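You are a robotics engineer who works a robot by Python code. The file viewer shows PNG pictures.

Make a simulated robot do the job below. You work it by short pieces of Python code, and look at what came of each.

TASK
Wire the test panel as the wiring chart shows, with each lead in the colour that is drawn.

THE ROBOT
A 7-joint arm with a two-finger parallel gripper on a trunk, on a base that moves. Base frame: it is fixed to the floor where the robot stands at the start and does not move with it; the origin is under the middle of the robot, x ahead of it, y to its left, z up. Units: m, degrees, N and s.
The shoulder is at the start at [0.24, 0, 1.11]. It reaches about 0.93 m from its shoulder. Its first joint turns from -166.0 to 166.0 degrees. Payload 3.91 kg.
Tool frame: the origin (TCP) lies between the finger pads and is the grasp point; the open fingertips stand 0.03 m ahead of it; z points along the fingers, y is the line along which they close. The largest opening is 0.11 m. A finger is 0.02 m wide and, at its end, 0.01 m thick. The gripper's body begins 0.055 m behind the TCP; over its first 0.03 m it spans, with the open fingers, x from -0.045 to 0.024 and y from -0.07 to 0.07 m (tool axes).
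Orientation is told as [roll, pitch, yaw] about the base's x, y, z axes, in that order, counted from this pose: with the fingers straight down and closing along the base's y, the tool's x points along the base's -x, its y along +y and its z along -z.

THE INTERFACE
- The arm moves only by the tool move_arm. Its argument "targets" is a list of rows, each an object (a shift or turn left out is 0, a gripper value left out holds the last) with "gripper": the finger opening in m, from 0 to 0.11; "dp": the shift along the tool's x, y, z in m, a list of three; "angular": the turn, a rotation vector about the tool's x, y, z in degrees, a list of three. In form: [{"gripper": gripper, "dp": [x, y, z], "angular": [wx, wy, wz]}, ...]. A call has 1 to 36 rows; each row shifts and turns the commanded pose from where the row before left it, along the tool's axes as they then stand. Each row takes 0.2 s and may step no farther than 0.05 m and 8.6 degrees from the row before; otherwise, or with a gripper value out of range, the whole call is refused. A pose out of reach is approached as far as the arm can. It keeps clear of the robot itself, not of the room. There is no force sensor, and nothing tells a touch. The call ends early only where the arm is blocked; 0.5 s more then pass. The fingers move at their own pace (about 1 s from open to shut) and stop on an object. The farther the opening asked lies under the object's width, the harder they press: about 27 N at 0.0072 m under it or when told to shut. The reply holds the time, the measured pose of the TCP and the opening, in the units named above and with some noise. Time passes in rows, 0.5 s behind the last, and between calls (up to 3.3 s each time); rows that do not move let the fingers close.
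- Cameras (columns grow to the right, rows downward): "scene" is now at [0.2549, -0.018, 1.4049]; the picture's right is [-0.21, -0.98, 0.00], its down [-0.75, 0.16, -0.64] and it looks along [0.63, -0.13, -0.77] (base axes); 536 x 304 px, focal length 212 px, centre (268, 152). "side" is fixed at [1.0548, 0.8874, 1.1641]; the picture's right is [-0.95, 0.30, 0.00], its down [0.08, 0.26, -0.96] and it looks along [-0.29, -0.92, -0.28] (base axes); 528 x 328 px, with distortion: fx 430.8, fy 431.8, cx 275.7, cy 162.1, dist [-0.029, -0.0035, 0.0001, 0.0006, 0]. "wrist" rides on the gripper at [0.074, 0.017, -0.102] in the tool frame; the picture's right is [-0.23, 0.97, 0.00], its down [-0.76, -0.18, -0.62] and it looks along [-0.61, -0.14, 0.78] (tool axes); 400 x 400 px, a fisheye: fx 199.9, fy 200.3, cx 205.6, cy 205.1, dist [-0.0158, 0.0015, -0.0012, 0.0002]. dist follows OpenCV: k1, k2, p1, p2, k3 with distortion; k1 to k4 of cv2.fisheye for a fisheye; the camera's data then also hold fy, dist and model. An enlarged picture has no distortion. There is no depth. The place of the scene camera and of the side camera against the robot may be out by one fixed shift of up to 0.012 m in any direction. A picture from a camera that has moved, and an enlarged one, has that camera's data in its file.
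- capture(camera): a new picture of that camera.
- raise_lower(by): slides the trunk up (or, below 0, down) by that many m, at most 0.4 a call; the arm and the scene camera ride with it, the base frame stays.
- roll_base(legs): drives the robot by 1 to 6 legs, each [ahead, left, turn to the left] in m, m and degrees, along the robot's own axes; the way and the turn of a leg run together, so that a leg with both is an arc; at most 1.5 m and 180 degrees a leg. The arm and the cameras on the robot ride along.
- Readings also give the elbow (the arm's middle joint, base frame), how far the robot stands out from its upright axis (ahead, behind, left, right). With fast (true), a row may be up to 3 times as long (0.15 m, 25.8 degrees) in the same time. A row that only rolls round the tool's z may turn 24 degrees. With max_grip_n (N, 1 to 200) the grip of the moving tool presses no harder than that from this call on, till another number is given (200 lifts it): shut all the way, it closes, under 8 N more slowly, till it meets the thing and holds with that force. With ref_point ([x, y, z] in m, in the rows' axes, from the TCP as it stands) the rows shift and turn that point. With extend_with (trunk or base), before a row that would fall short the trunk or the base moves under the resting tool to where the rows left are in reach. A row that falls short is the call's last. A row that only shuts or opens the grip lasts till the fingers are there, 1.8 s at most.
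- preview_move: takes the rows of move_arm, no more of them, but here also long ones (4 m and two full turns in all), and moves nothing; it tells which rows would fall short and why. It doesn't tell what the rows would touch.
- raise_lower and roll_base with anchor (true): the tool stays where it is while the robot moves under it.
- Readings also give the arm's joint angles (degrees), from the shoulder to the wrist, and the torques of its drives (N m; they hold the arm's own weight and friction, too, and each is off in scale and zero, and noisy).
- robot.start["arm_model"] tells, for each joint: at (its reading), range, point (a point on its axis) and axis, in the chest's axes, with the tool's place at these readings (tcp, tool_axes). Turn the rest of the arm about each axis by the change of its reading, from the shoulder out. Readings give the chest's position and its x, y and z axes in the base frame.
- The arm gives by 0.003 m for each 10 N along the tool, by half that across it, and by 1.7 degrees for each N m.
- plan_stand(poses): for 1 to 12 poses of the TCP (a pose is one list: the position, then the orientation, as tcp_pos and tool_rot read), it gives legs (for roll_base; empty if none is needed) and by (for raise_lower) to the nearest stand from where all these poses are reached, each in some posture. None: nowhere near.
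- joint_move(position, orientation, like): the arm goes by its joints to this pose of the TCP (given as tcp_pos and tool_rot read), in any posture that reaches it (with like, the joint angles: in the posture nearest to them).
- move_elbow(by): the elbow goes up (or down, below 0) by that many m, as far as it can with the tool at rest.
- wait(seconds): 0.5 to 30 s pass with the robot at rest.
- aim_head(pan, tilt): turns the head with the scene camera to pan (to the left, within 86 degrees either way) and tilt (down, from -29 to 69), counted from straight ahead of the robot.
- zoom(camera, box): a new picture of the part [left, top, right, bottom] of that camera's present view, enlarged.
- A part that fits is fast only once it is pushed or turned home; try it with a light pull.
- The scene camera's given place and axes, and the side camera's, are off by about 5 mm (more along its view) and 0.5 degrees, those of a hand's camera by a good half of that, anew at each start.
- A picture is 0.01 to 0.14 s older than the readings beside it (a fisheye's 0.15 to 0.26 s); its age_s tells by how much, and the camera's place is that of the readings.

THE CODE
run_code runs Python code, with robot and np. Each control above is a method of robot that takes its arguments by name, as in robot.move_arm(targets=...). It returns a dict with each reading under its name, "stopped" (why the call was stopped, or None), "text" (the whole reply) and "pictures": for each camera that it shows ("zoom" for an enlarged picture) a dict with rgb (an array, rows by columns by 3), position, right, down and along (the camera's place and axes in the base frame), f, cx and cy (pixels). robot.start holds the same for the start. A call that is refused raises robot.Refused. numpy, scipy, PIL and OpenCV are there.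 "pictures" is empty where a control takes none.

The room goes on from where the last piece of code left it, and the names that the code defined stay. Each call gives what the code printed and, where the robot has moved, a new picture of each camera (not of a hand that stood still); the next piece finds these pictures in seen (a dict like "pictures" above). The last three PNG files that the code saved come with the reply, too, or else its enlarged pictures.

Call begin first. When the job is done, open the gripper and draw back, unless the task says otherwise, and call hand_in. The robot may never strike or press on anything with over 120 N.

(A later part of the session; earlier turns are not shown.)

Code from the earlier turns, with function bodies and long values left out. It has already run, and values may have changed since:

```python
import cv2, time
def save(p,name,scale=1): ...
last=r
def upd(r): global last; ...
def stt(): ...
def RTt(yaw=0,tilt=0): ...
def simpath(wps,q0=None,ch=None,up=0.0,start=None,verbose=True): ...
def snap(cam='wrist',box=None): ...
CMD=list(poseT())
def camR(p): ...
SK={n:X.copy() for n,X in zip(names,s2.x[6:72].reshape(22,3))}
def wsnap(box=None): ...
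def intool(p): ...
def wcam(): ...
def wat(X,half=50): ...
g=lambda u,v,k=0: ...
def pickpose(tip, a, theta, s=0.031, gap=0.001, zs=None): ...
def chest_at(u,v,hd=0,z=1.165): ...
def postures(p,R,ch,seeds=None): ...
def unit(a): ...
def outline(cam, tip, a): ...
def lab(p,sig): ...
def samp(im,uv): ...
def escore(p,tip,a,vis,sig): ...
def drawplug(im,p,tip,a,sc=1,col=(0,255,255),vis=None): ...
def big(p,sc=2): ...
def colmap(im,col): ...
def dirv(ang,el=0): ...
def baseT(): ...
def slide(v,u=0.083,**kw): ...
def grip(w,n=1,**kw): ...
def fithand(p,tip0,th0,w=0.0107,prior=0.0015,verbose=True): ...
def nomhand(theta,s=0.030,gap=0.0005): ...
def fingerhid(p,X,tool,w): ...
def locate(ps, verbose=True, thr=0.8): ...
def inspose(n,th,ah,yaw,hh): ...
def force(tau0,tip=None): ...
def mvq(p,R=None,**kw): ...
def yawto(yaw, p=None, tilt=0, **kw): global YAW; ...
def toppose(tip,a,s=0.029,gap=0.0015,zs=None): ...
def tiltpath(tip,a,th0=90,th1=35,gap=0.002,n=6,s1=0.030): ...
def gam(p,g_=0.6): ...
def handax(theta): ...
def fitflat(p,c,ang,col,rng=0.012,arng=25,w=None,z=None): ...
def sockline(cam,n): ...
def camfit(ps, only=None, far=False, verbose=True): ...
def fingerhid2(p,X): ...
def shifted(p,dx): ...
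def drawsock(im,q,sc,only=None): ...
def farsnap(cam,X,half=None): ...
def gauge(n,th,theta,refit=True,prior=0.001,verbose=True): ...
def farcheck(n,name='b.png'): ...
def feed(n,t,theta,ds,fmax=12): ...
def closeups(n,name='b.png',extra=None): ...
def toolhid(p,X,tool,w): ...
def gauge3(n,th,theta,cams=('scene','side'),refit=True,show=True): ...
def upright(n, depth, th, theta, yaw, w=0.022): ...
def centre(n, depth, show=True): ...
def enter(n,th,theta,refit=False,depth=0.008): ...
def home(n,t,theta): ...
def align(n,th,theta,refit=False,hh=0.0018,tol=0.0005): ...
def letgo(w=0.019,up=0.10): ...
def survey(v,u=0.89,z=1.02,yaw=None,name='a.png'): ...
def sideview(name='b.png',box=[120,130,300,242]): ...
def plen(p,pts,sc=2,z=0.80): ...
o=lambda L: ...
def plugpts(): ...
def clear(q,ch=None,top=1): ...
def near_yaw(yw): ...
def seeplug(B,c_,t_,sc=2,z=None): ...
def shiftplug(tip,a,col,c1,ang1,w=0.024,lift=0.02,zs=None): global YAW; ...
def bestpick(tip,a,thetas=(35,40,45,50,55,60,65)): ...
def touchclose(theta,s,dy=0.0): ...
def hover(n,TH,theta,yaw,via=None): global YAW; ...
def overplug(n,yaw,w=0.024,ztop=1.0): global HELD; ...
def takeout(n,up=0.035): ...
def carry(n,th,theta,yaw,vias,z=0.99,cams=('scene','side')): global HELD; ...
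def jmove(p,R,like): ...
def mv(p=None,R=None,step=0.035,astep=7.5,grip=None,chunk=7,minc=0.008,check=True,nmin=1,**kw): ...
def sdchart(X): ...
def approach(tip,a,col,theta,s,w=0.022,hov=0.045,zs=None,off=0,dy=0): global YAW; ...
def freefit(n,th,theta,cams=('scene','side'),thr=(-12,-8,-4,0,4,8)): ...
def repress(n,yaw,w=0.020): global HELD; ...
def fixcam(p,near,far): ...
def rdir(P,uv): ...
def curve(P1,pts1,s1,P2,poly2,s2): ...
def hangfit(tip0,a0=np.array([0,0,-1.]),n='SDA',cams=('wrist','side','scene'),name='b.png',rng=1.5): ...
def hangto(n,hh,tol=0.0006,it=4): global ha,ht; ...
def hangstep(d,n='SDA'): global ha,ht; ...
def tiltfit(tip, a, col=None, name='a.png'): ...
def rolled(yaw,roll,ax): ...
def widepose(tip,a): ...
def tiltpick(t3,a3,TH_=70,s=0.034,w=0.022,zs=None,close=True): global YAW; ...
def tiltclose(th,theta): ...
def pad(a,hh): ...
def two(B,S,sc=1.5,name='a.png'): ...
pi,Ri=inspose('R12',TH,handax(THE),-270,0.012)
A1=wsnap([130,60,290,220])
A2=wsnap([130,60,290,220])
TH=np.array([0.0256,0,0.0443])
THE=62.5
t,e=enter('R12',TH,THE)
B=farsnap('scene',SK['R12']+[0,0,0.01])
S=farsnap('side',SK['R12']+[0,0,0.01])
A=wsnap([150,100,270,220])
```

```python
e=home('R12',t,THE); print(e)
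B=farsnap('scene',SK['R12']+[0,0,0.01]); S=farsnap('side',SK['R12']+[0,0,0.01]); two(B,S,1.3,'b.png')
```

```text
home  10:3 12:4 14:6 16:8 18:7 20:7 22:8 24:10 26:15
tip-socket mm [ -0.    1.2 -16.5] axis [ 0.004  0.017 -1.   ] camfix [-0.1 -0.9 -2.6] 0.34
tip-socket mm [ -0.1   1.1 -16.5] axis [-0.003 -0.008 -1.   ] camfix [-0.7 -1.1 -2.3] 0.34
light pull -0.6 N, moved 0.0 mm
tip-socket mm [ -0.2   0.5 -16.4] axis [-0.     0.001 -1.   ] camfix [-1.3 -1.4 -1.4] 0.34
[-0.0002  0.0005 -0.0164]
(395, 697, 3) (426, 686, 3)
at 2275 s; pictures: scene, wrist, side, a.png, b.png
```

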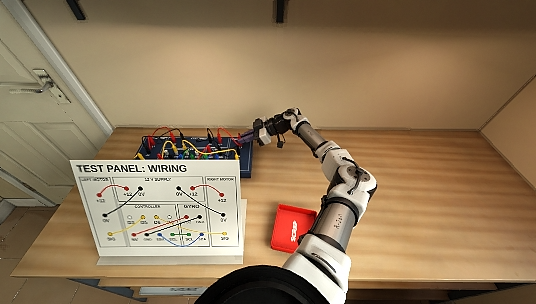

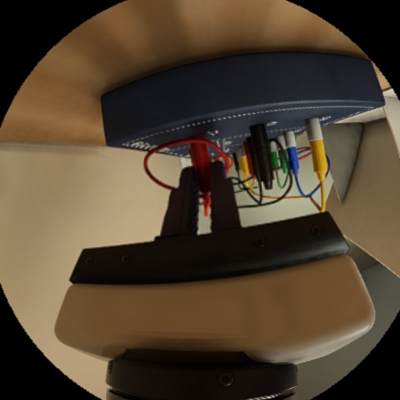

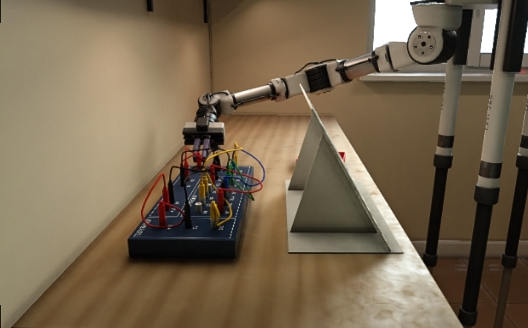

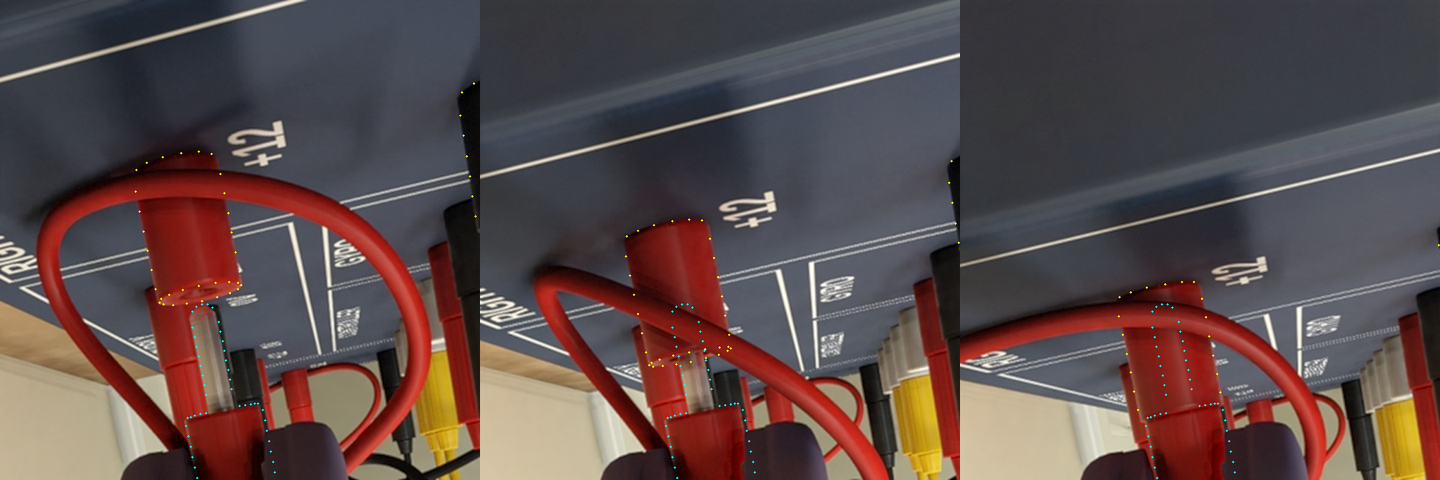

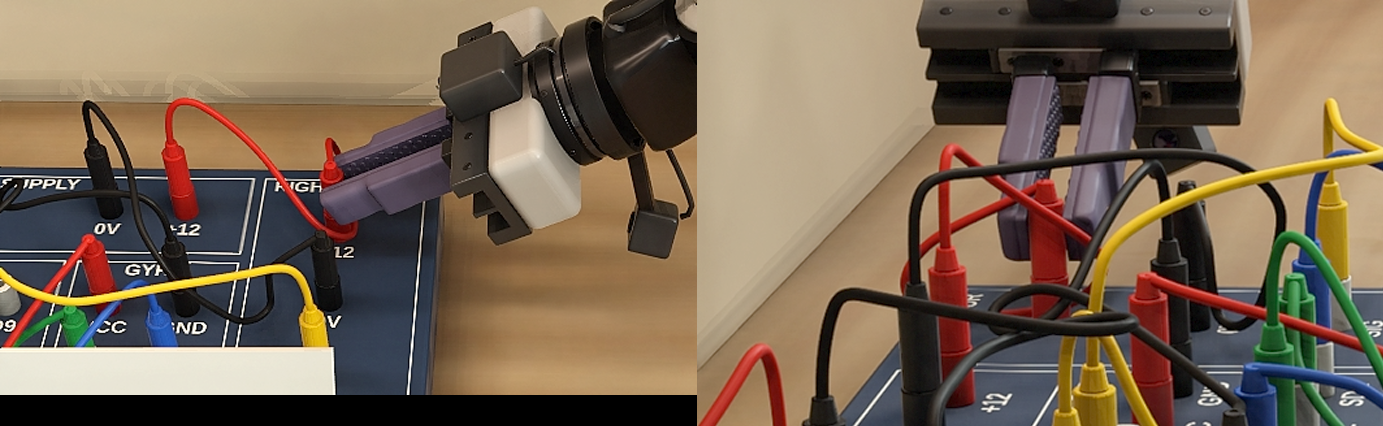

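```python
print(grip(0.018)); p,R=CMD
mv(p-R[:,2]*0.035,step=0.008,minc=0.004); upd(robot.wait(seconds=0.6)); A1=wsnap([130,70,290,230])
mv([0.93,-0.04,0.93],step=0.015); upd(robot.wait(seconds=1.0)); stt(); A2=wat(SK['R12']+[-0.04,0,0.015],55)
save(np.hstack([gam(big(A1,1.6),0.7),gam(big(A2,1.6),0.65)]),'b.png')
B=snap('scene',[200,115,270,165]); S=snap('side',[160,130,255,200]); two(B,S,1.5)
```

```text
0.0175
t 2280.8 T tcp [ 0.9289 -0.0428  0.9278] z [-0.006  0.885 -0.466] x [ 0.002 -0.466 -0.885] w 0.0175 q [49.7, 76.3, -91.3, 61.3, -38.5, 76.0, 88.8] elb [ 0.577 -0.267  1.08 ] wr [ 0.931 -0.225  1.024]
(456, 804, 3) (492, 792, 3)
at 2281 s; pictures: scene, wrist, side, b.png, a.png
```

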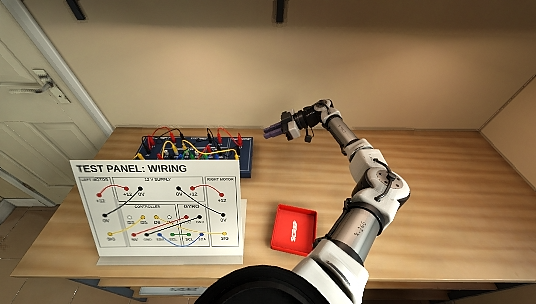

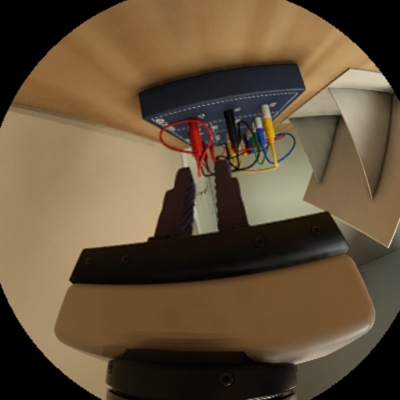

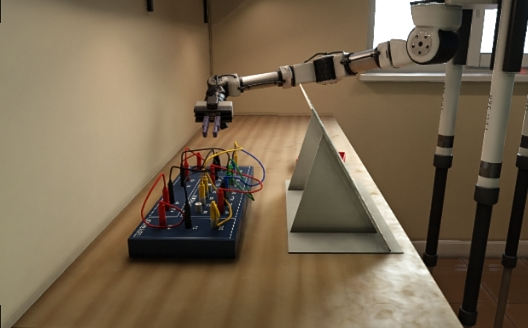

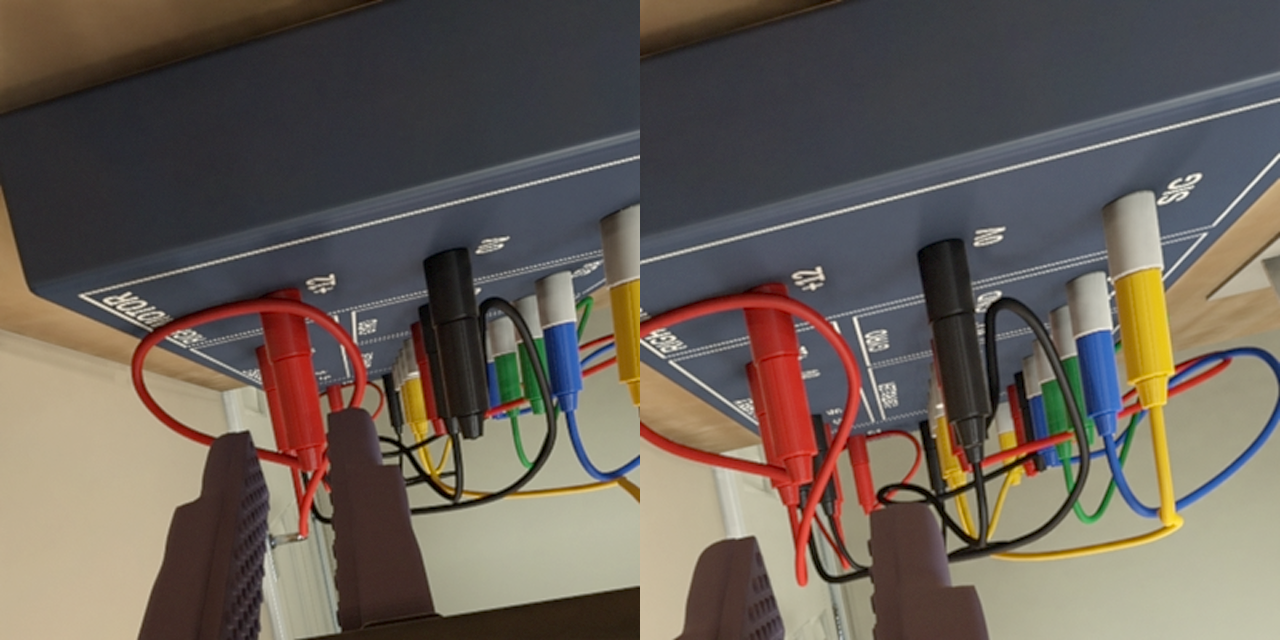

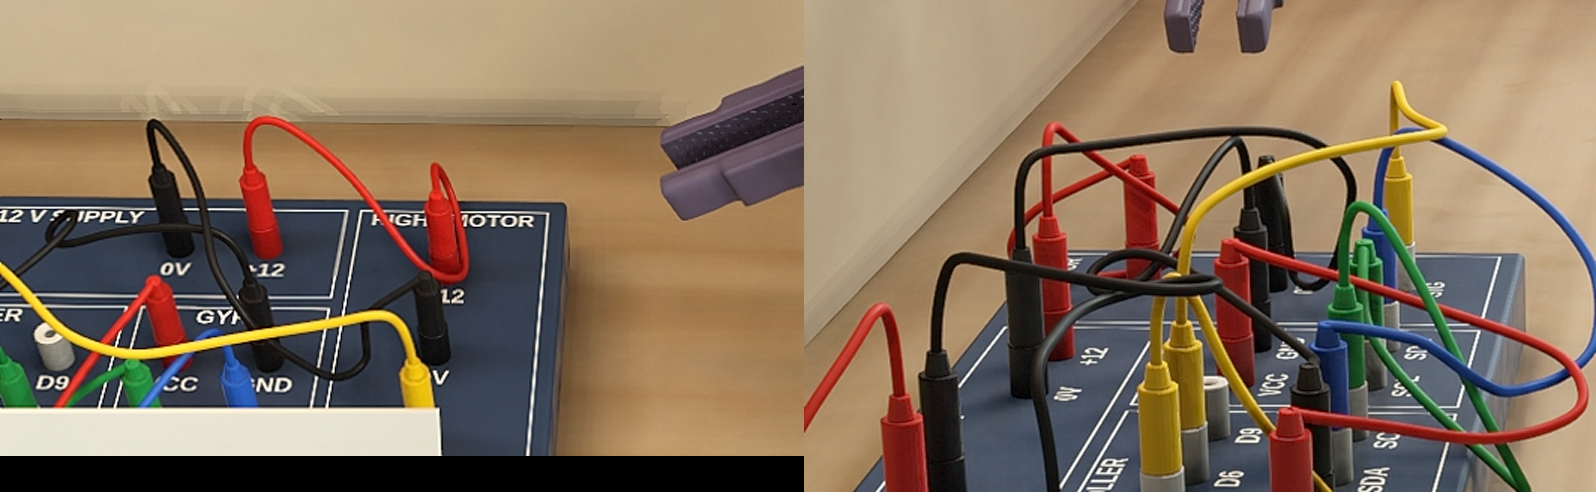

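```python
ims=[]
for n in ('R12','R0V','RSIG','GSDA'):
    A=wat(SK[n]+[0,0,0.003],17); ims.append(gam(A['rgb'],0.55))
save(np.hstack(ims),'a.png',0.9)
C=snap('scene',[65,152,255,262]); save(gam(big(C,2.4),0.9),'b.png')
```

```text
at 2281 s; pictures: a.png, b.png
```

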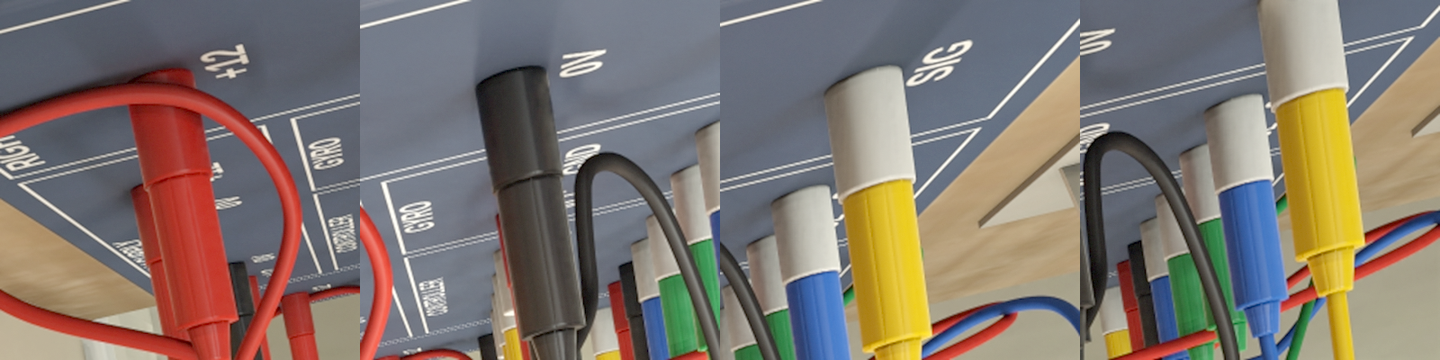

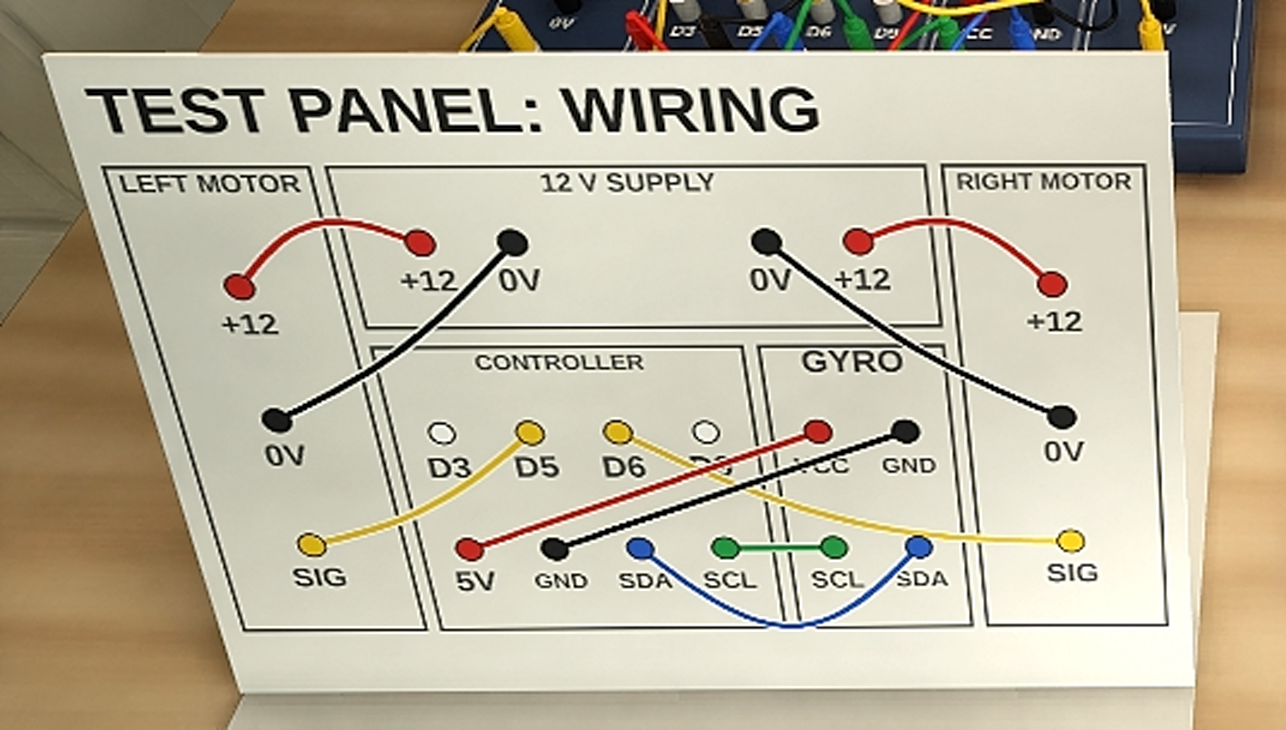

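```python
S1=snap('side',[148,188,236,243]); S2=snap('side',[165,158,253,213])
save(gam(big(S1,2.4),0.6),'a.png'); save(gam(big(S2,2.4),0.6),'b.png')
```

```text
at 2281 s; pictures: a.png, b.png
```

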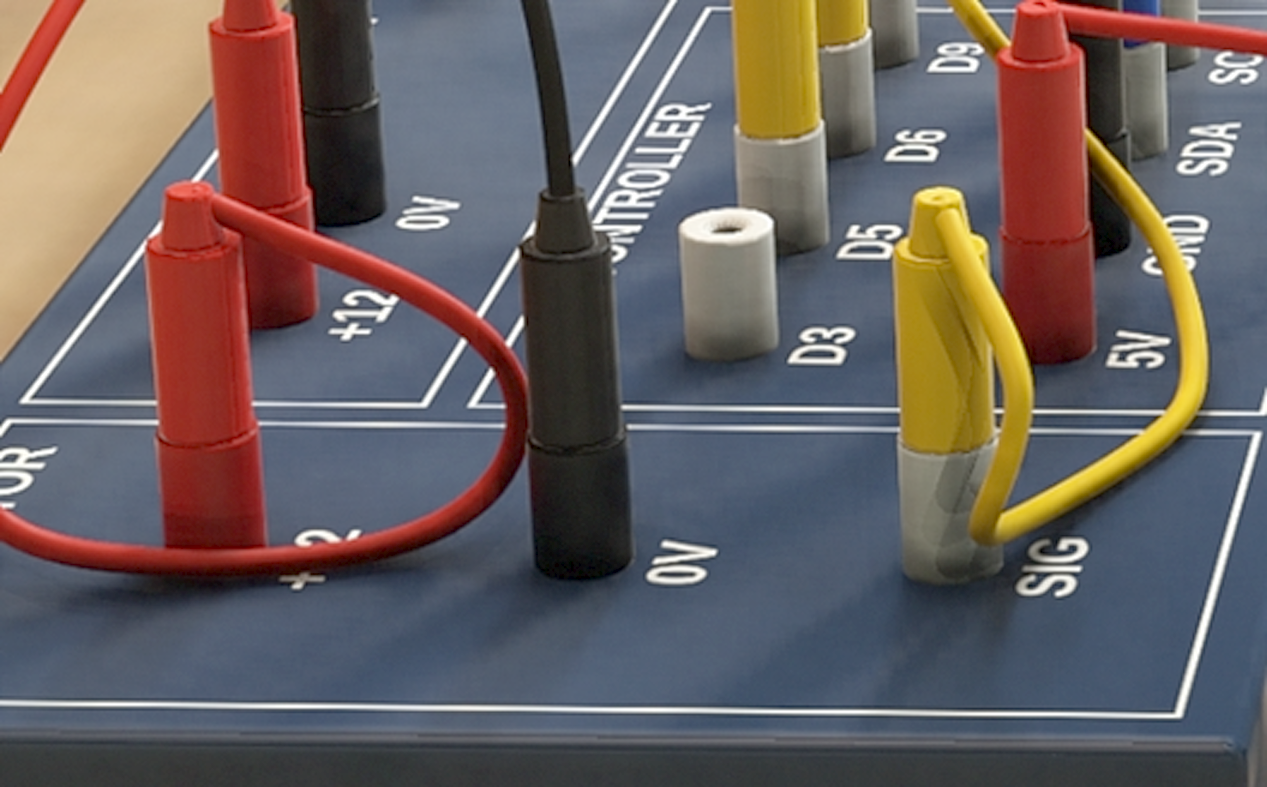

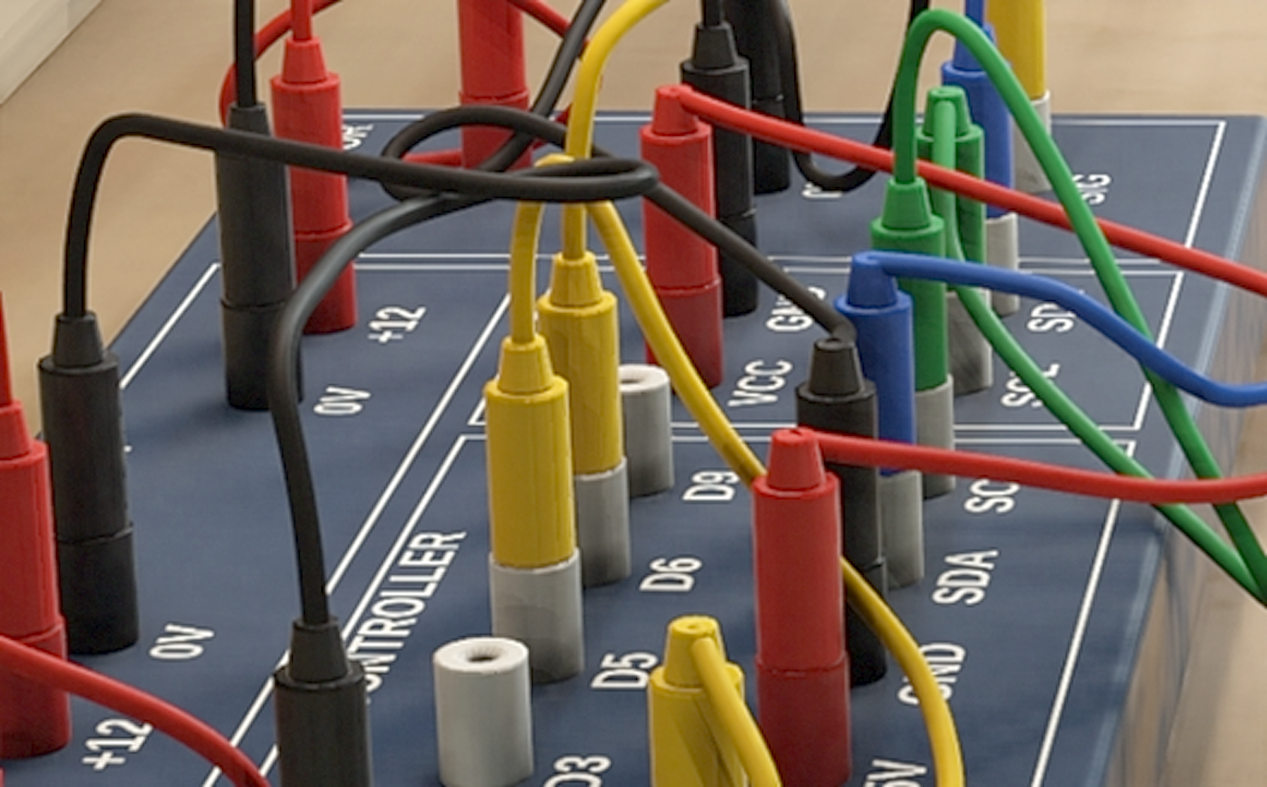

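```python
mv([0.86,-0.08,0.95],RTt(-270,55),step=0.02,grip=0.06)
R=RTt(-283,55); p=np.array([0.765,-0.03,0.94]); r=simpath([(p,R)],verbose=False)[0]; print(r[:3],clear(r[3],top=3))
if r[0][0]>0.025:
    mv(p,R,step=0.02); YAW=-283; upd(robot.wait(seconds=0.7)); stt()
    ims=[]
    for n in ('GSCL','SDA'):
        A=wat(SK[n]+[0,0,0.005],20); ims.append(gam(big(A,1.8),0.6)[::-1,::-1])
    save(np.hstack(ims),'a.png')
```

```text
((0.077, 'tray', 'cam'), np.float64(1.4656213872658809e-05), np.float64(44.28682615437113)) [(0.077, 'tray', 'cam'), (0.082, 'chart', 'body'), (0.118, 'table', 'cam')]
t 2284.6 T tcp [ 0.7648 -0.0347  0.9373] z [ 0.18   0.797 -0.576] x [-0.126 -0.563 -0.817] w 0.0603 q [80.4, 84.1, -102.4, 113.2, -50.9, 47.3, 113.0] elb [ 0.415 -0.368  1.119] wr [ 0.728 -0.199  1.057]
at 2285 s; pictures: scene, wrist, side, a.png
```

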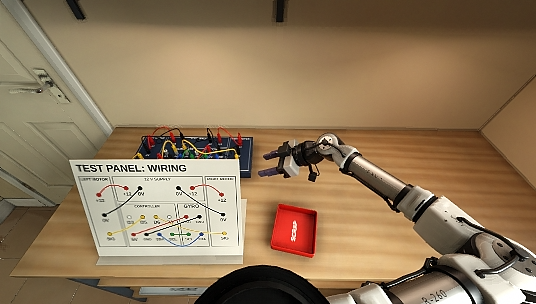

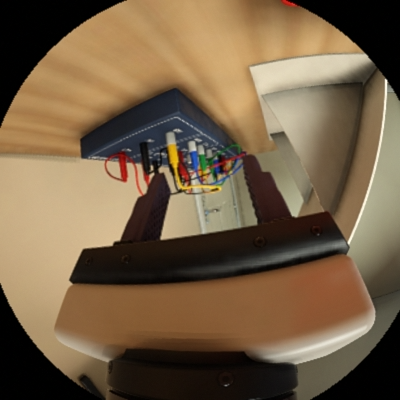

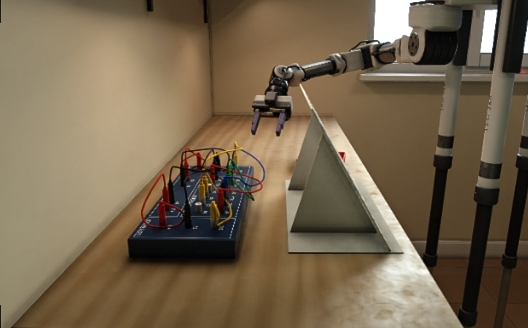

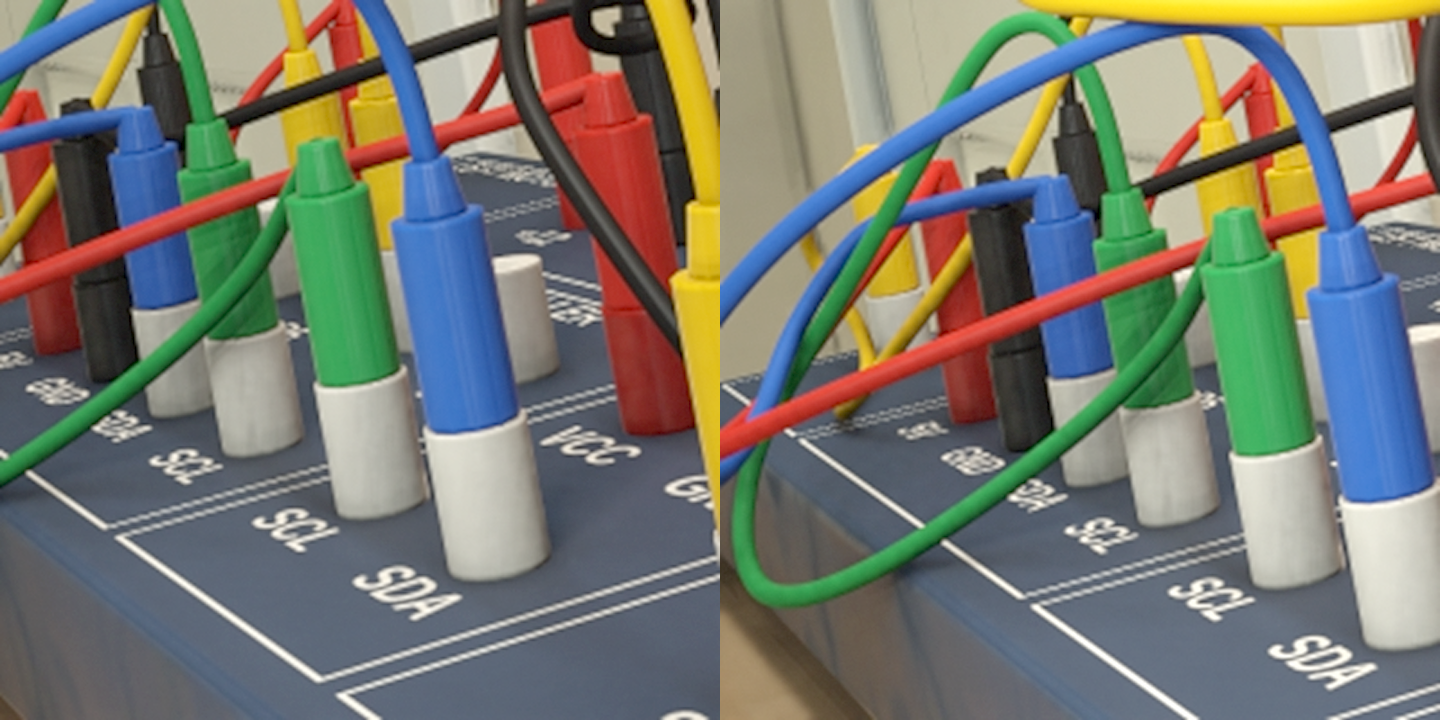

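```python
mv([0.83,-0.08,1.03],RTt(-270,0),step=0.025,grip=0.10); YAW=-270
p=np.array([0.89,0.30,1.05]); R=RTt(-270,0)
r=simpath([([0.88,0.1,1.05],R),(p,R)],verbose=False,up=0.2); print([x[:3] for x in r])
if min(x[0][0] for x in r)>0.03 and max(x[1] for x in r)<0.002:
    mv([0.88,0.1,1.05],R,step=0.03); mv(p,R,step=0.03); upd(robot.wait(seconds=0.7)); stt(); print(clear(last['joint angles'],top=3))
    W=wsnap([100,20,330,250]); save(gam(big(W,2.5),0.7),'a.png')
```

```text
[((0.052, 'shelf', 'fore'), np.float64(1.0108837612662477e-08), np.float64(29.94482558485582)), ((0.049, 'shelf', 'fore'), np.float64(3.5596475692427963e-09), np.float64(3.375427921188674))]
t 2291.6 T tcp [0.8862 0.2967 1.0492] z [ 0.  0. -1.] x [ 0.007 -1.     0.   ] w 0.1005 q [1.0, 105.8, -101.6, 62.1, -70.6, 87.5, 148.5] elb [0.675 0.007 1.259] wr [0.886 0.297 1.254]
[(0.068, 'shelf', 'wrist'), (0.123, 'chart', 'elbow'), (0.129, 'wall', 'body')]
at 2292 s; pictures: scene, wrist, side, a.png
```

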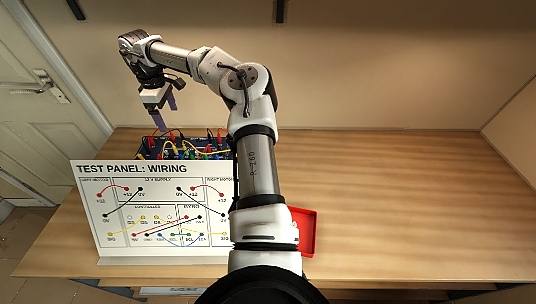

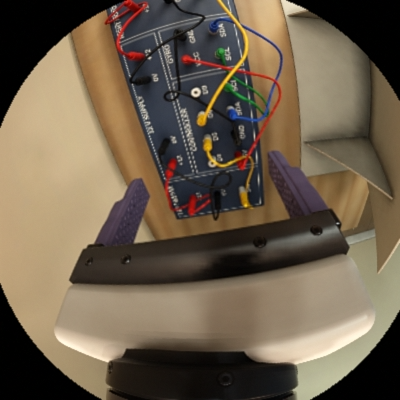

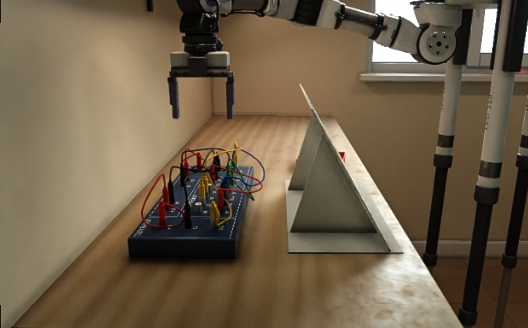

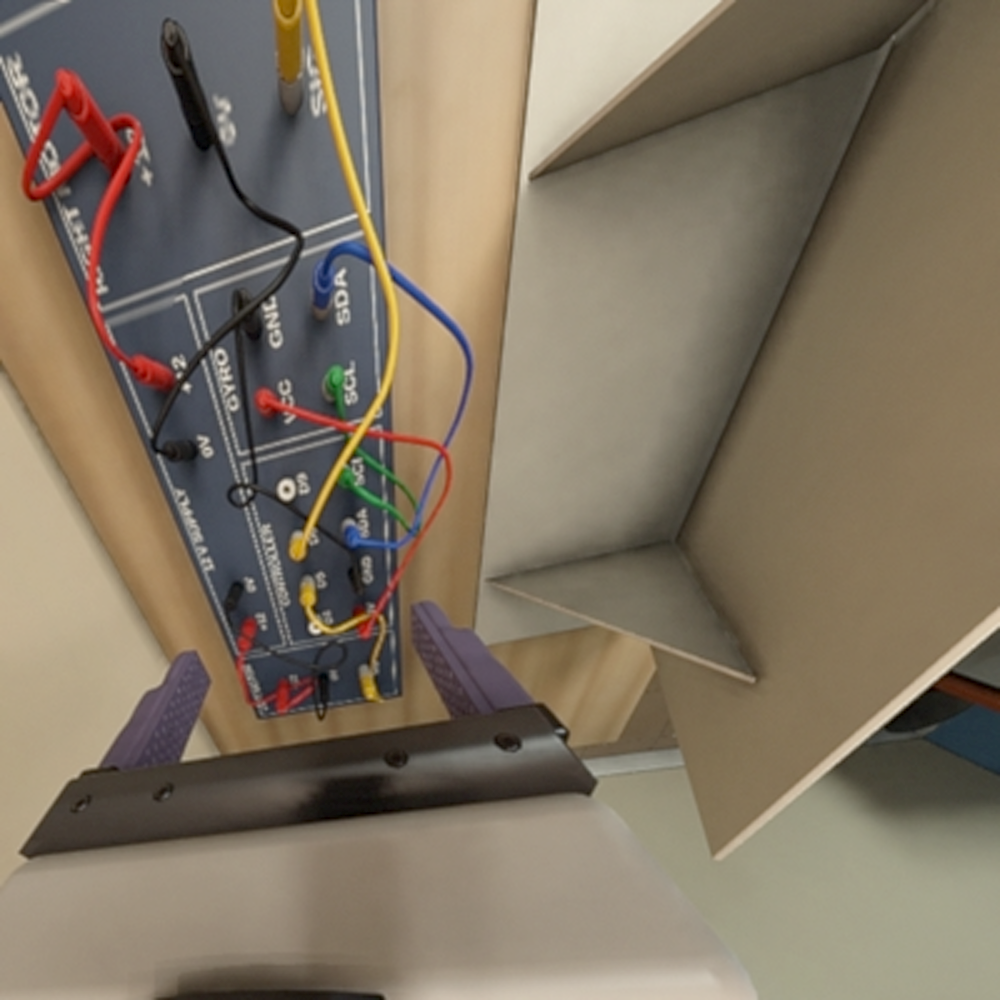

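```python
mv([0.88,0.05,1.05],step=0.03); mv([0.80,-0.15,1.05],step=0.03); yawto(-180,[0.70,-0.28,1.10],step=0.03); grip(0.11)
upd(robot.wait(seconds=8)); stt(); print(clear(last['joint angles'],top=3))
S0=robot.start['pictures']['side']['rgb']; S1=robot.capture(camera='side')['pictures']['side']['rgb']
save(cv2.resize(np.hstack([S0,S1]),None,fx=1.5,fy=1.5,interpolation=cv2.INTER_CUBIC),'a.png')
Z=snap('side',[130,135,290,245]); save(gam(big(Z,2.4),0.65),'b.png')
```

```text
pose err mm [-4.  -4.4  2.7] deg [0.  0.  0.3]
t 2308.7 T tcp [ 0.6997 -0.2832  1.0981] z [ 0.002  0.003 -1.   ] x [1.    0.002 0.002] w 0.1097 q [90.5, 102.9, -78.4, 108.1, -73.9, 96.6, 19.6] elb [ 0.355 -0.371  1.252] wr [ 0.7   -0.283  1.303]
[(0.102, 'shelf', 'wrist'), (0.264, 'chart', 'body'), (0.283, 'wall', 'cam')]
at 2309 s; pictures: scene, wrist, side, a.png, b.png
```

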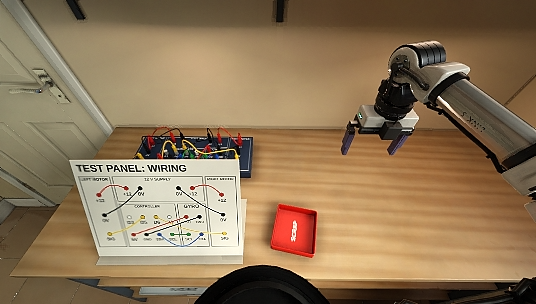

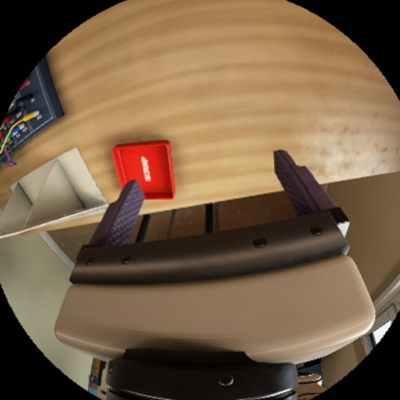

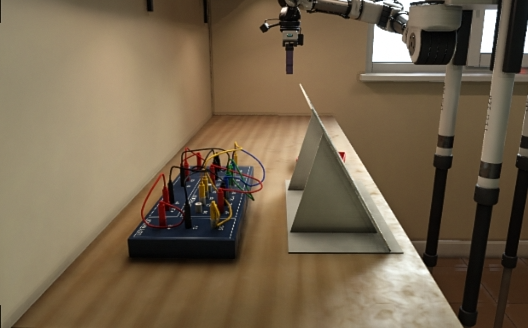

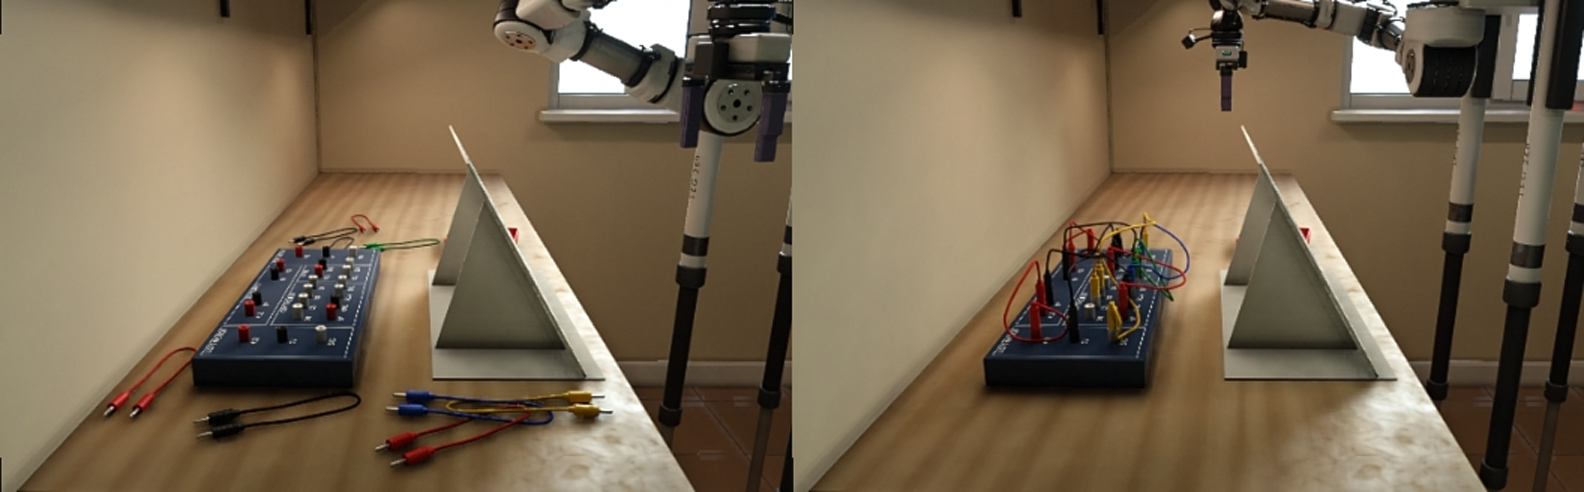

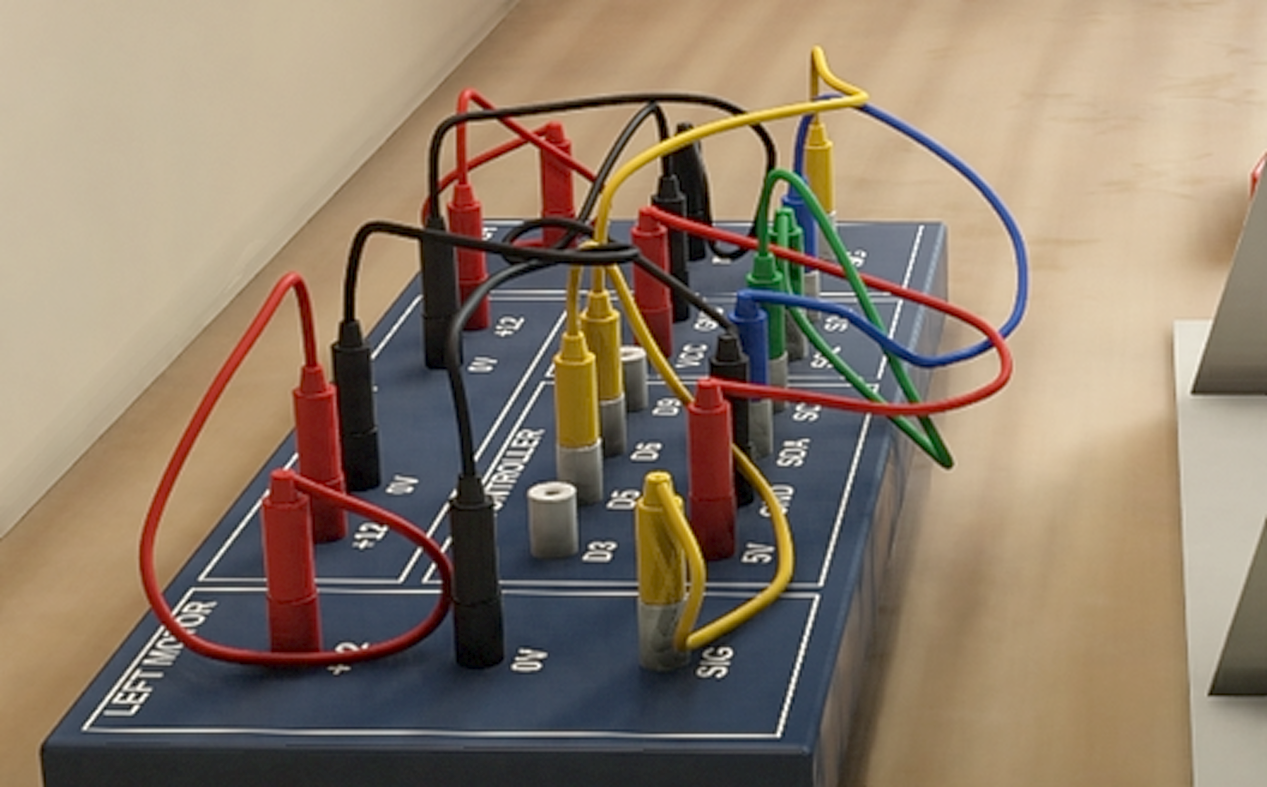

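Request:
hand_in()

```text
Handed in.
```

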